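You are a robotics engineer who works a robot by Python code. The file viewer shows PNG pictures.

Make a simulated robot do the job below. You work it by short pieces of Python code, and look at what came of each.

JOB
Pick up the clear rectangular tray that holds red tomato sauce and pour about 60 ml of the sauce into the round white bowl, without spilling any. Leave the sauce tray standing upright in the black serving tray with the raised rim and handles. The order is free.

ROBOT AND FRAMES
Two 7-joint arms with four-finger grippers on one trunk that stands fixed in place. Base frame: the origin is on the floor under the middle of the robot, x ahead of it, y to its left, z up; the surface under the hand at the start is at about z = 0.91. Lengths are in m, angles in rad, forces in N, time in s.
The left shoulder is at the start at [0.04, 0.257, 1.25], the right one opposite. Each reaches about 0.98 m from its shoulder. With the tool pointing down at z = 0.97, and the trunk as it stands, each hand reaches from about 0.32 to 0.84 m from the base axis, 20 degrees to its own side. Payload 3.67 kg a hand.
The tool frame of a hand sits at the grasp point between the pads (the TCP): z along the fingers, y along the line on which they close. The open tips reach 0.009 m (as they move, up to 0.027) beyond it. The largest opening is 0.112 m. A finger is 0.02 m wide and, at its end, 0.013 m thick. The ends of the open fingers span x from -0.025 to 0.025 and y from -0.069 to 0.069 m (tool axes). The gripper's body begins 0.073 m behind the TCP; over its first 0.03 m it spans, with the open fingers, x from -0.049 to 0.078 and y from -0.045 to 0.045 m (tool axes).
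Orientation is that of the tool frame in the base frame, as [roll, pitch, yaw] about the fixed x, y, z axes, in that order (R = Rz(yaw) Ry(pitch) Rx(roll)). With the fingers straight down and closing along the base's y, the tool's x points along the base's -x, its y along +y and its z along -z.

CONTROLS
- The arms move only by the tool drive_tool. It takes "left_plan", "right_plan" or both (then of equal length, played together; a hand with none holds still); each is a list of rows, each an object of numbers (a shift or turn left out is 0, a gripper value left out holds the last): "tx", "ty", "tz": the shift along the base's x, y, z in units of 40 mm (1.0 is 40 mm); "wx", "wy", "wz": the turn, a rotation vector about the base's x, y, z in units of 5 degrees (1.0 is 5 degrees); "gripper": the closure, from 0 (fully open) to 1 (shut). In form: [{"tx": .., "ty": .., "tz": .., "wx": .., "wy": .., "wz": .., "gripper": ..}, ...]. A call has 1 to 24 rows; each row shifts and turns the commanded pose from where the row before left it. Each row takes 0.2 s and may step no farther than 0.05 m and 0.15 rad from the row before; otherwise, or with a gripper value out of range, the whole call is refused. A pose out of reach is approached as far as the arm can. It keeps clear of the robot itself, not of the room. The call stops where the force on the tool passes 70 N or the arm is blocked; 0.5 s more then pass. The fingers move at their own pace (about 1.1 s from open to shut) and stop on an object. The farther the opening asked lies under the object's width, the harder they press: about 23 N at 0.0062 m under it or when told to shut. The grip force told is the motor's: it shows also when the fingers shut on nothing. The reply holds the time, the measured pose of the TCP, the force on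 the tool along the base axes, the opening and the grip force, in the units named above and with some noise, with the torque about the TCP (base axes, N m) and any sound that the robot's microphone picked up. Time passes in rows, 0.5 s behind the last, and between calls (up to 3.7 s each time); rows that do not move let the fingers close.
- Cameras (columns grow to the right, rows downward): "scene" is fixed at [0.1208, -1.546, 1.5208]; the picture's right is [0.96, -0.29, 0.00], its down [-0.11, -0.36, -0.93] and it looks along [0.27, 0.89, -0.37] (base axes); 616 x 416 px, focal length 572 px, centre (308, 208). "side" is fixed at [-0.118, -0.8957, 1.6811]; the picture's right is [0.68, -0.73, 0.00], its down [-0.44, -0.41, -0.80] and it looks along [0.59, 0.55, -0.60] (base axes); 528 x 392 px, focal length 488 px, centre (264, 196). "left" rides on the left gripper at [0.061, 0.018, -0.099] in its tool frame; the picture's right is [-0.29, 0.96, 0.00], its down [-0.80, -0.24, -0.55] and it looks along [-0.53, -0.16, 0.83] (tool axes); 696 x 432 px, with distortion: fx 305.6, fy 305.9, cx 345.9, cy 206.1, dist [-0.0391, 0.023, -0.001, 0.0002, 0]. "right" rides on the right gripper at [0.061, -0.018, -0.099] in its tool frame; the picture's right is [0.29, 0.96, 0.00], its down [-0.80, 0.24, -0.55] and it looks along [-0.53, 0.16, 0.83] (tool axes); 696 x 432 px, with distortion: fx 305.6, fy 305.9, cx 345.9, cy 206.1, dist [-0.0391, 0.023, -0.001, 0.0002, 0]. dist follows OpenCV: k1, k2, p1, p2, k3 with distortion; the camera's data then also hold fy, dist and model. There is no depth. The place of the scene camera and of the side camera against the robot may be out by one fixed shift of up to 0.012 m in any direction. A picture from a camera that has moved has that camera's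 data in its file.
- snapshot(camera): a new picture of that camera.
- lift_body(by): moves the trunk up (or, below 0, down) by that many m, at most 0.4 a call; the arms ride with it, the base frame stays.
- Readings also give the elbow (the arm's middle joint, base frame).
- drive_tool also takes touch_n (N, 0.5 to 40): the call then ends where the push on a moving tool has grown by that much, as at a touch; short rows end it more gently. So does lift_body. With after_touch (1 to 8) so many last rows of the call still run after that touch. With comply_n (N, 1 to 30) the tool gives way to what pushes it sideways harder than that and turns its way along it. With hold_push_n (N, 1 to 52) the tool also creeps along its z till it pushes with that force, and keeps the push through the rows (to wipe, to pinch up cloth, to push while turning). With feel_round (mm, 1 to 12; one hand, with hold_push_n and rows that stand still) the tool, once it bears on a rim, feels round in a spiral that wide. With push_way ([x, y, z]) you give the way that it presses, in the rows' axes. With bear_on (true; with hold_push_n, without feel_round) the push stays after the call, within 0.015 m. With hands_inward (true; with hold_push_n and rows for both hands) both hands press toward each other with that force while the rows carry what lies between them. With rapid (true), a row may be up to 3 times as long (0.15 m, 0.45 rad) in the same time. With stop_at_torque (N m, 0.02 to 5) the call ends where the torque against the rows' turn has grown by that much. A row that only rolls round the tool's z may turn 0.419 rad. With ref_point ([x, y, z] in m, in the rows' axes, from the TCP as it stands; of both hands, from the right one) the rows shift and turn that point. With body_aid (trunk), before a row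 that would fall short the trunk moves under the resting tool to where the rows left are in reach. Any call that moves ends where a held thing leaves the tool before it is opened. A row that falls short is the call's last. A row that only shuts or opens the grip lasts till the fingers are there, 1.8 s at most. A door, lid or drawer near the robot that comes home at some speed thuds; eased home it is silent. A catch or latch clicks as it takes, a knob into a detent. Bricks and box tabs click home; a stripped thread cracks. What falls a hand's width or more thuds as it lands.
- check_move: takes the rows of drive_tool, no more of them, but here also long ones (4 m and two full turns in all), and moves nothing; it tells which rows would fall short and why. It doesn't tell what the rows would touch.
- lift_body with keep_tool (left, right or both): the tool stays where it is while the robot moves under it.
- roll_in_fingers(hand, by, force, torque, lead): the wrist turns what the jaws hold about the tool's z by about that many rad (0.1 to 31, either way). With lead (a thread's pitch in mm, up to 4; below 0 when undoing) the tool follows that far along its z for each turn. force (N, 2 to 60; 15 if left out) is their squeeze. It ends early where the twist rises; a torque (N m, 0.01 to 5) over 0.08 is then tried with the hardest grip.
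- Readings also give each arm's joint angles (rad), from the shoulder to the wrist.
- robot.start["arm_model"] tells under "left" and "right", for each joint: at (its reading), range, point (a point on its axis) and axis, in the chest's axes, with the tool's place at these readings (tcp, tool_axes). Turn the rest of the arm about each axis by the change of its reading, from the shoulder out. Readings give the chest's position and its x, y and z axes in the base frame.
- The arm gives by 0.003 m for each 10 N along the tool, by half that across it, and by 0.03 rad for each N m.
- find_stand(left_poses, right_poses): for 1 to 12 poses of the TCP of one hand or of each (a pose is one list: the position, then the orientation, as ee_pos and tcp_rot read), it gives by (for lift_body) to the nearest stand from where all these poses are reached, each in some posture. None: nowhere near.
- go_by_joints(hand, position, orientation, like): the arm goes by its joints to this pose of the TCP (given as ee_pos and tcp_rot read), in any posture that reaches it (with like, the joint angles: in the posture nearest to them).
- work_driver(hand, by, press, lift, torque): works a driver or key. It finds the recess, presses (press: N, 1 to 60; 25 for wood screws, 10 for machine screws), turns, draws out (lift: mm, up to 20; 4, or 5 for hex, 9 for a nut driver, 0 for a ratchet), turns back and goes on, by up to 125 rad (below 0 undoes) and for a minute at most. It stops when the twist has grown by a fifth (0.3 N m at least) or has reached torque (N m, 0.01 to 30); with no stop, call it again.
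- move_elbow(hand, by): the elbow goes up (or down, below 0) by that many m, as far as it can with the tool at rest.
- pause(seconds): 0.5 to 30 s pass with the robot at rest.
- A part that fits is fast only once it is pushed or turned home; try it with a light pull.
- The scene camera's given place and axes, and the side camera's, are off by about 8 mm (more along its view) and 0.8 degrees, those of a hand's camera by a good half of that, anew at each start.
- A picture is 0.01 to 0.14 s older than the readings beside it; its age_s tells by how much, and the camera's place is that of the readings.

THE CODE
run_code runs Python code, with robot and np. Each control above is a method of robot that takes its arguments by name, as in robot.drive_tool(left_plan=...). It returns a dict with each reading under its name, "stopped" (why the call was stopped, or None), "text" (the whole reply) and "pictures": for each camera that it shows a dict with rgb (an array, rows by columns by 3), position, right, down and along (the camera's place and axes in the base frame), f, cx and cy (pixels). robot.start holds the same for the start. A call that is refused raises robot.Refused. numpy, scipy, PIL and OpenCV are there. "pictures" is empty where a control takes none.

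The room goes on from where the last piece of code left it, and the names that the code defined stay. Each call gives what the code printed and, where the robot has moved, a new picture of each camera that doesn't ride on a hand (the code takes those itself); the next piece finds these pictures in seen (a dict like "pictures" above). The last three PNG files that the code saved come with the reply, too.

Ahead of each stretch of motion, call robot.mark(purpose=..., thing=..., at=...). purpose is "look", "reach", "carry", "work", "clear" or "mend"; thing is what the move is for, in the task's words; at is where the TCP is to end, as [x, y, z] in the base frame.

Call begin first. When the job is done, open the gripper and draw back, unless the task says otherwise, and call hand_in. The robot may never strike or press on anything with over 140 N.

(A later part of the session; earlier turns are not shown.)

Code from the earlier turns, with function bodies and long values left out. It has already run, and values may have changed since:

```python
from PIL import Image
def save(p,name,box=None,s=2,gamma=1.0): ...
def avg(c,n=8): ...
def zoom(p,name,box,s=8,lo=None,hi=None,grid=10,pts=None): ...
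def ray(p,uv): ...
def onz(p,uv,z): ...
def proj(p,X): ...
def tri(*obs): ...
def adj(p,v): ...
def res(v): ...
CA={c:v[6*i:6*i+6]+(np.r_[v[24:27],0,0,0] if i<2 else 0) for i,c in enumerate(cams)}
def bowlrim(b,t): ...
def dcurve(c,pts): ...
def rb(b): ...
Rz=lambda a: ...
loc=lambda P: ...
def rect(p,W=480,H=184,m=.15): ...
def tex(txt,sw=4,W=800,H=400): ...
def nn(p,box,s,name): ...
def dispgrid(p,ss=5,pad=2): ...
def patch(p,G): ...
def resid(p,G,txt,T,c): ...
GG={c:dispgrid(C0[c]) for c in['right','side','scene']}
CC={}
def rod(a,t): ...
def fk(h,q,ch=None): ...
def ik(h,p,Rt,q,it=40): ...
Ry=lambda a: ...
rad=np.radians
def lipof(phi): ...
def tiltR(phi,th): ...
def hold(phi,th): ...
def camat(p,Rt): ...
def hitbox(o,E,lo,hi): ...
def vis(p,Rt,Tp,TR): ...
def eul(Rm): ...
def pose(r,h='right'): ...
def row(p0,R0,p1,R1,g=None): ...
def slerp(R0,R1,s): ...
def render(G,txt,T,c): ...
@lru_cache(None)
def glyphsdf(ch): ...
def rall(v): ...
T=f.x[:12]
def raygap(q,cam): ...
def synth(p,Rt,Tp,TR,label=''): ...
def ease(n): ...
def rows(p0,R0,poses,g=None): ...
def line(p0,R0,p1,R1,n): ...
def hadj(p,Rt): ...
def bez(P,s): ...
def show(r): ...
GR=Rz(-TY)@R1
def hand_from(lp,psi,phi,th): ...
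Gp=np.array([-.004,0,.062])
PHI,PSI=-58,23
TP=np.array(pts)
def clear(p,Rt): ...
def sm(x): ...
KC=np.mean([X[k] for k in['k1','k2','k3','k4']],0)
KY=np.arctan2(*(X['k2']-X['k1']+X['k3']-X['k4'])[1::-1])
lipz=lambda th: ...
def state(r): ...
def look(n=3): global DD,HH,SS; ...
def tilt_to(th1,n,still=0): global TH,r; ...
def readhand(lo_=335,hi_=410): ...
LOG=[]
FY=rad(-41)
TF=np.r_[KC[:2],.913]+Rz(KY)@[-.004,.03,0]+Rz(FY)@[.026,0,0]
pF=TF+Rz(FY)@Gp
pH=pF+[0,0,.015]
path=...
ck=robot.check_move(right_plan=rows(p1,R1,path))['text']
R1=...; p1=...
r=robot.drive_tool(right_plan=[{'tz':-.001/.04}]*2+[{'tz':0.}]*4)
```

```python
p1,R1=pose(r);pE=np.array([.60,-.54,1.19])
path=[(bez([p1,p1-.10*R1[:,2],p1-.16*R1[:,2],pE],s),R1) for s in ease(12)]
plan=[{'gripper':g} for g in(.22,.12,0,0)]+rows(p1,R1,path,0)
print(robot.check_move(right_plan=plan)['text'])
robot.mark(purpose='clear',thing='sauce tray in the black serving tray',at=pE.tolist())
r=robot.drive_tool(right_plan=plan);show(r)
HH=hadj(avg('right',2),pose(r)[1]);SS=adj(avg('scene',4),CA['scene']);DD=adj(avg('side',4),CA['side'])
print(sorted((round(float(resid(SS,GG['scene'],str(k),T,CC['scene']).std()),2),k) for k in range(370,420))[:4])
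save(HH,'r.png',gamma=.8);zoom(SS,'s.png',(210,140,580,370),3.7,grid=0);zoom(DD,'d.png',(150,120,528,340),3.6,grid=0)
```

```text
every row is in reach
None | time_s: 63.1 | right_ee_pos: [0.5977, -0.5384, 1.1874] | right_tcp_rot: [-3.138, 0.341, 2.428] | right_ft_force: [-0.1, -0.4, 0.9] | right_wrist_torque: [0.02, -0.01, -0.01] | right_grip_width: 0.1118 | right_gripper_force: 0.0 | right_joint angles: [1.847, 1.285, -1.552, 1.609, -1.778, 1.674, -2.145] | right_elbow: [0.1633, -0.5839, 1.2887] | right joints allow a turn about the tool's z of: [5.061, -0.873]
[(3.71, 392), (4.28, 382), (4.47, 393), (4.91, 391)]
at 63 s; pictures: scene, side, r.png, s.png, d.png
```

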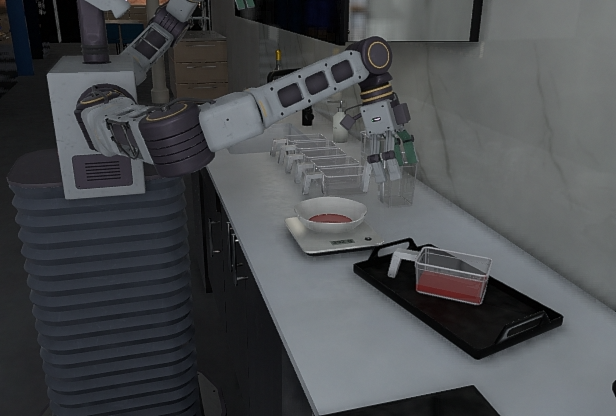

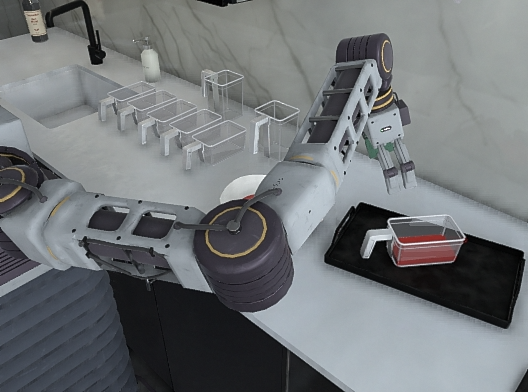

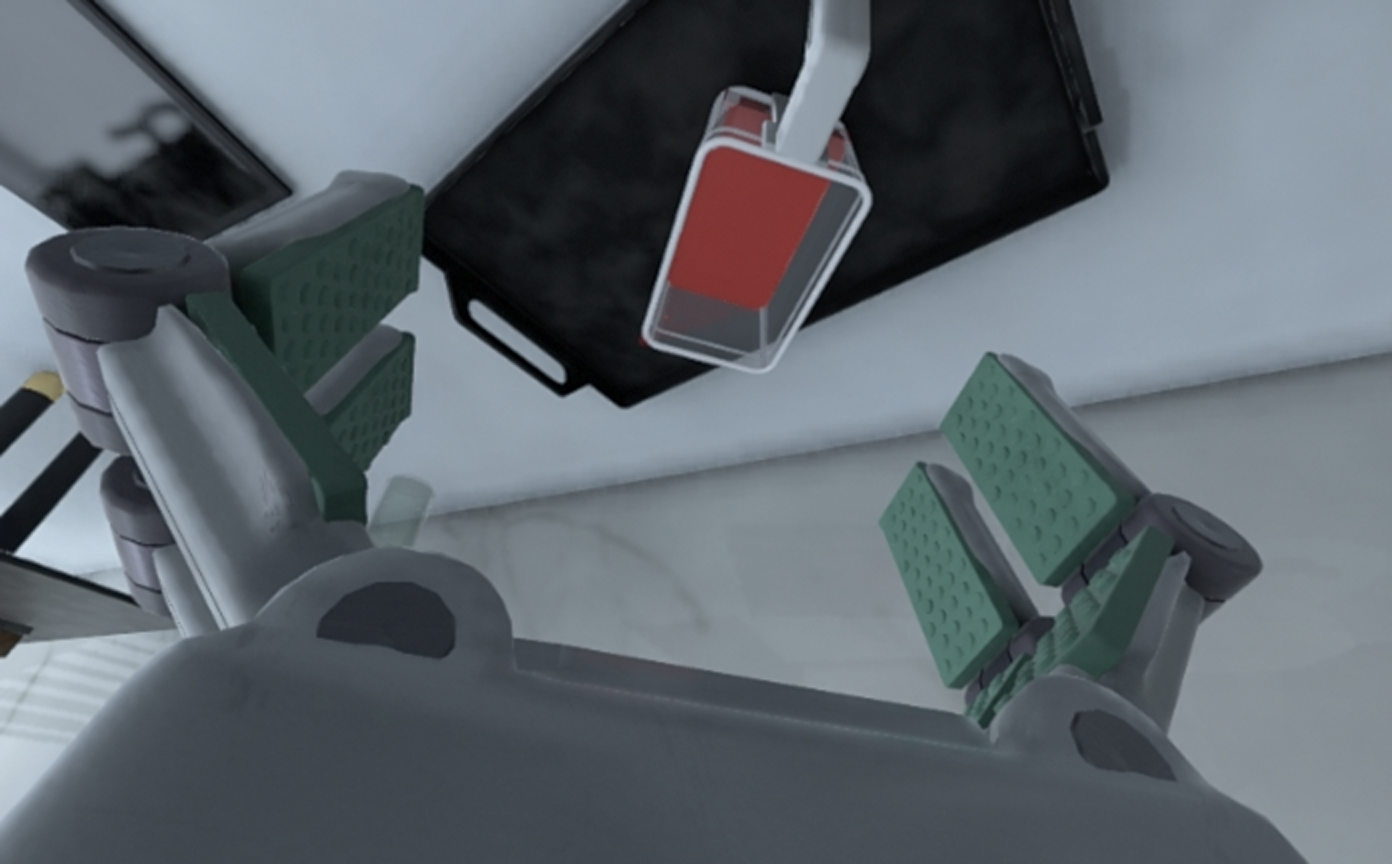

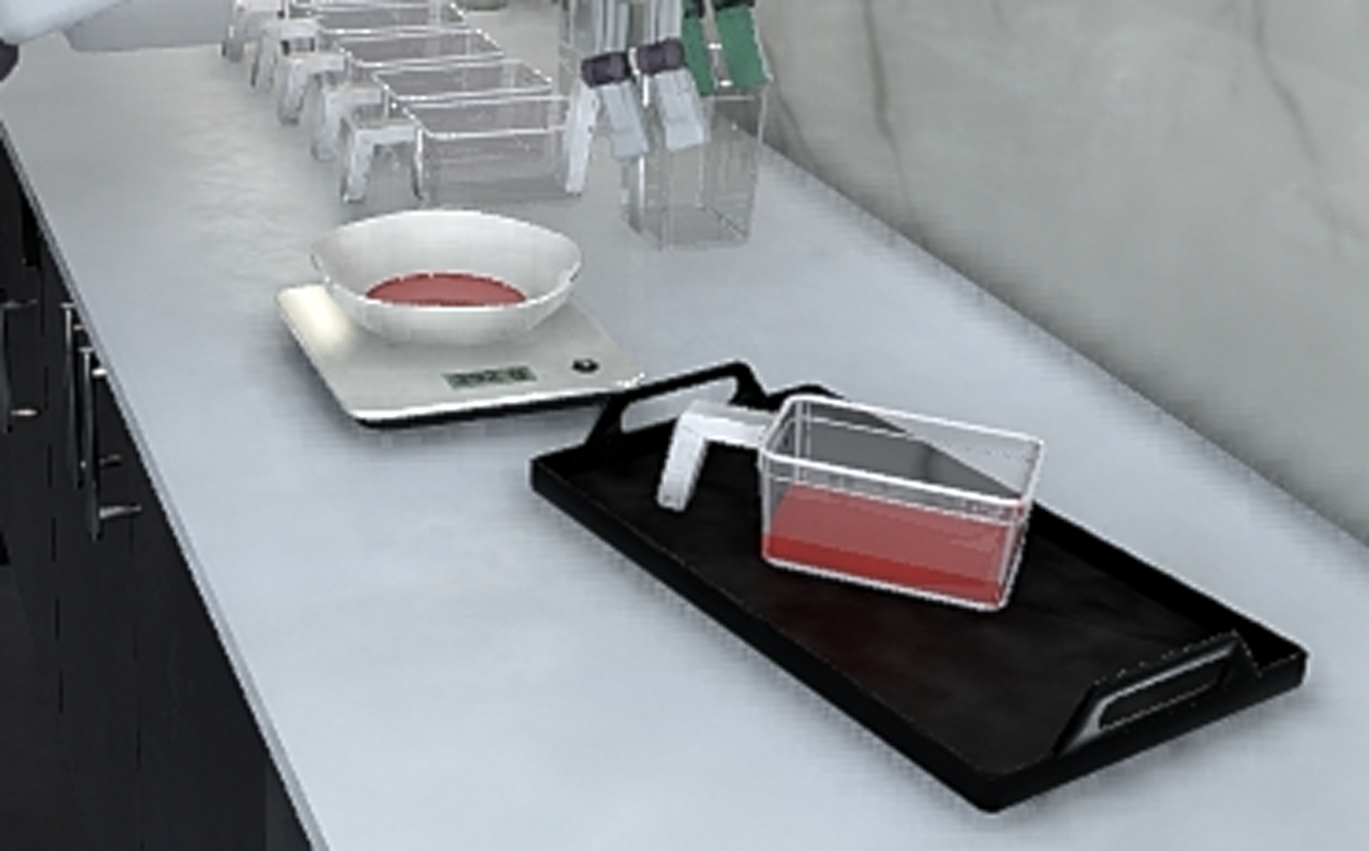

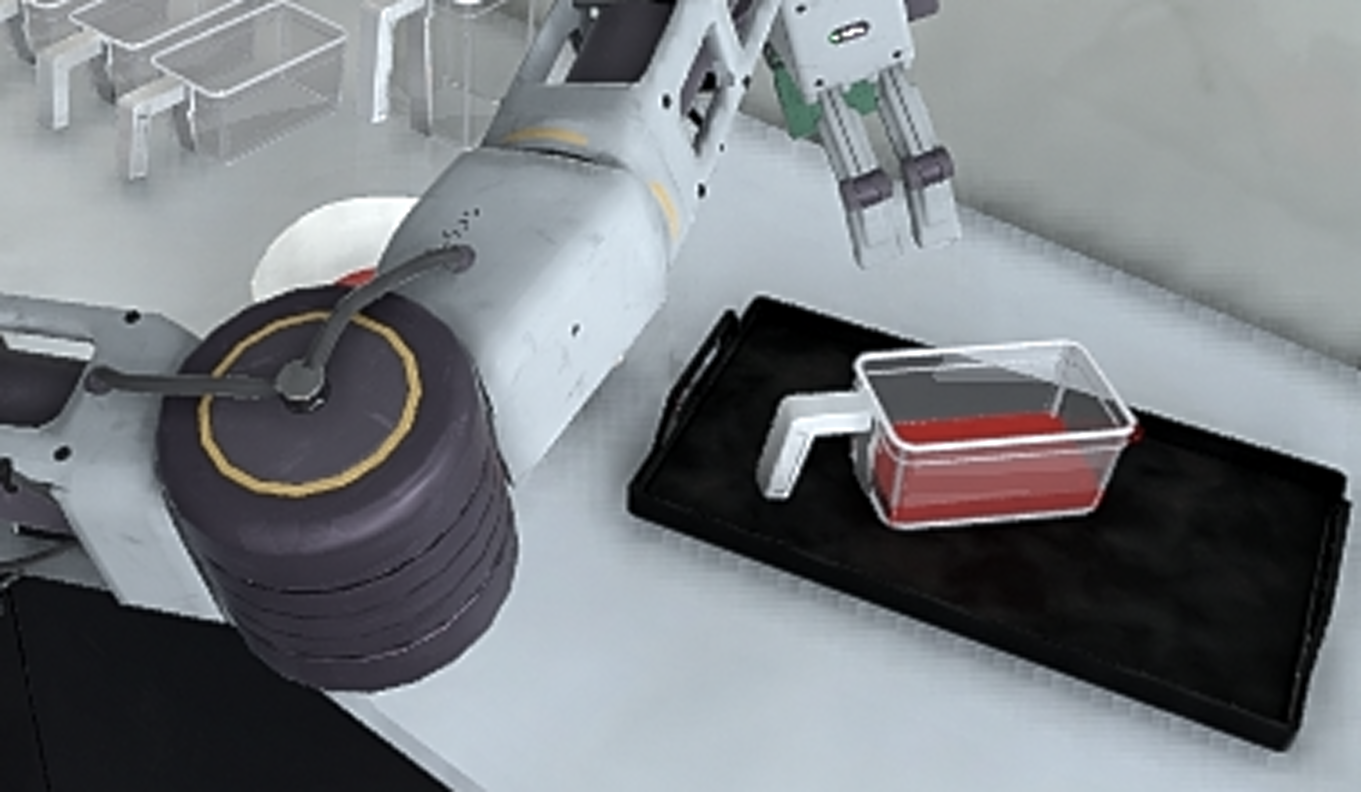

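Request:
hand_in()

```text
Handed in.
```

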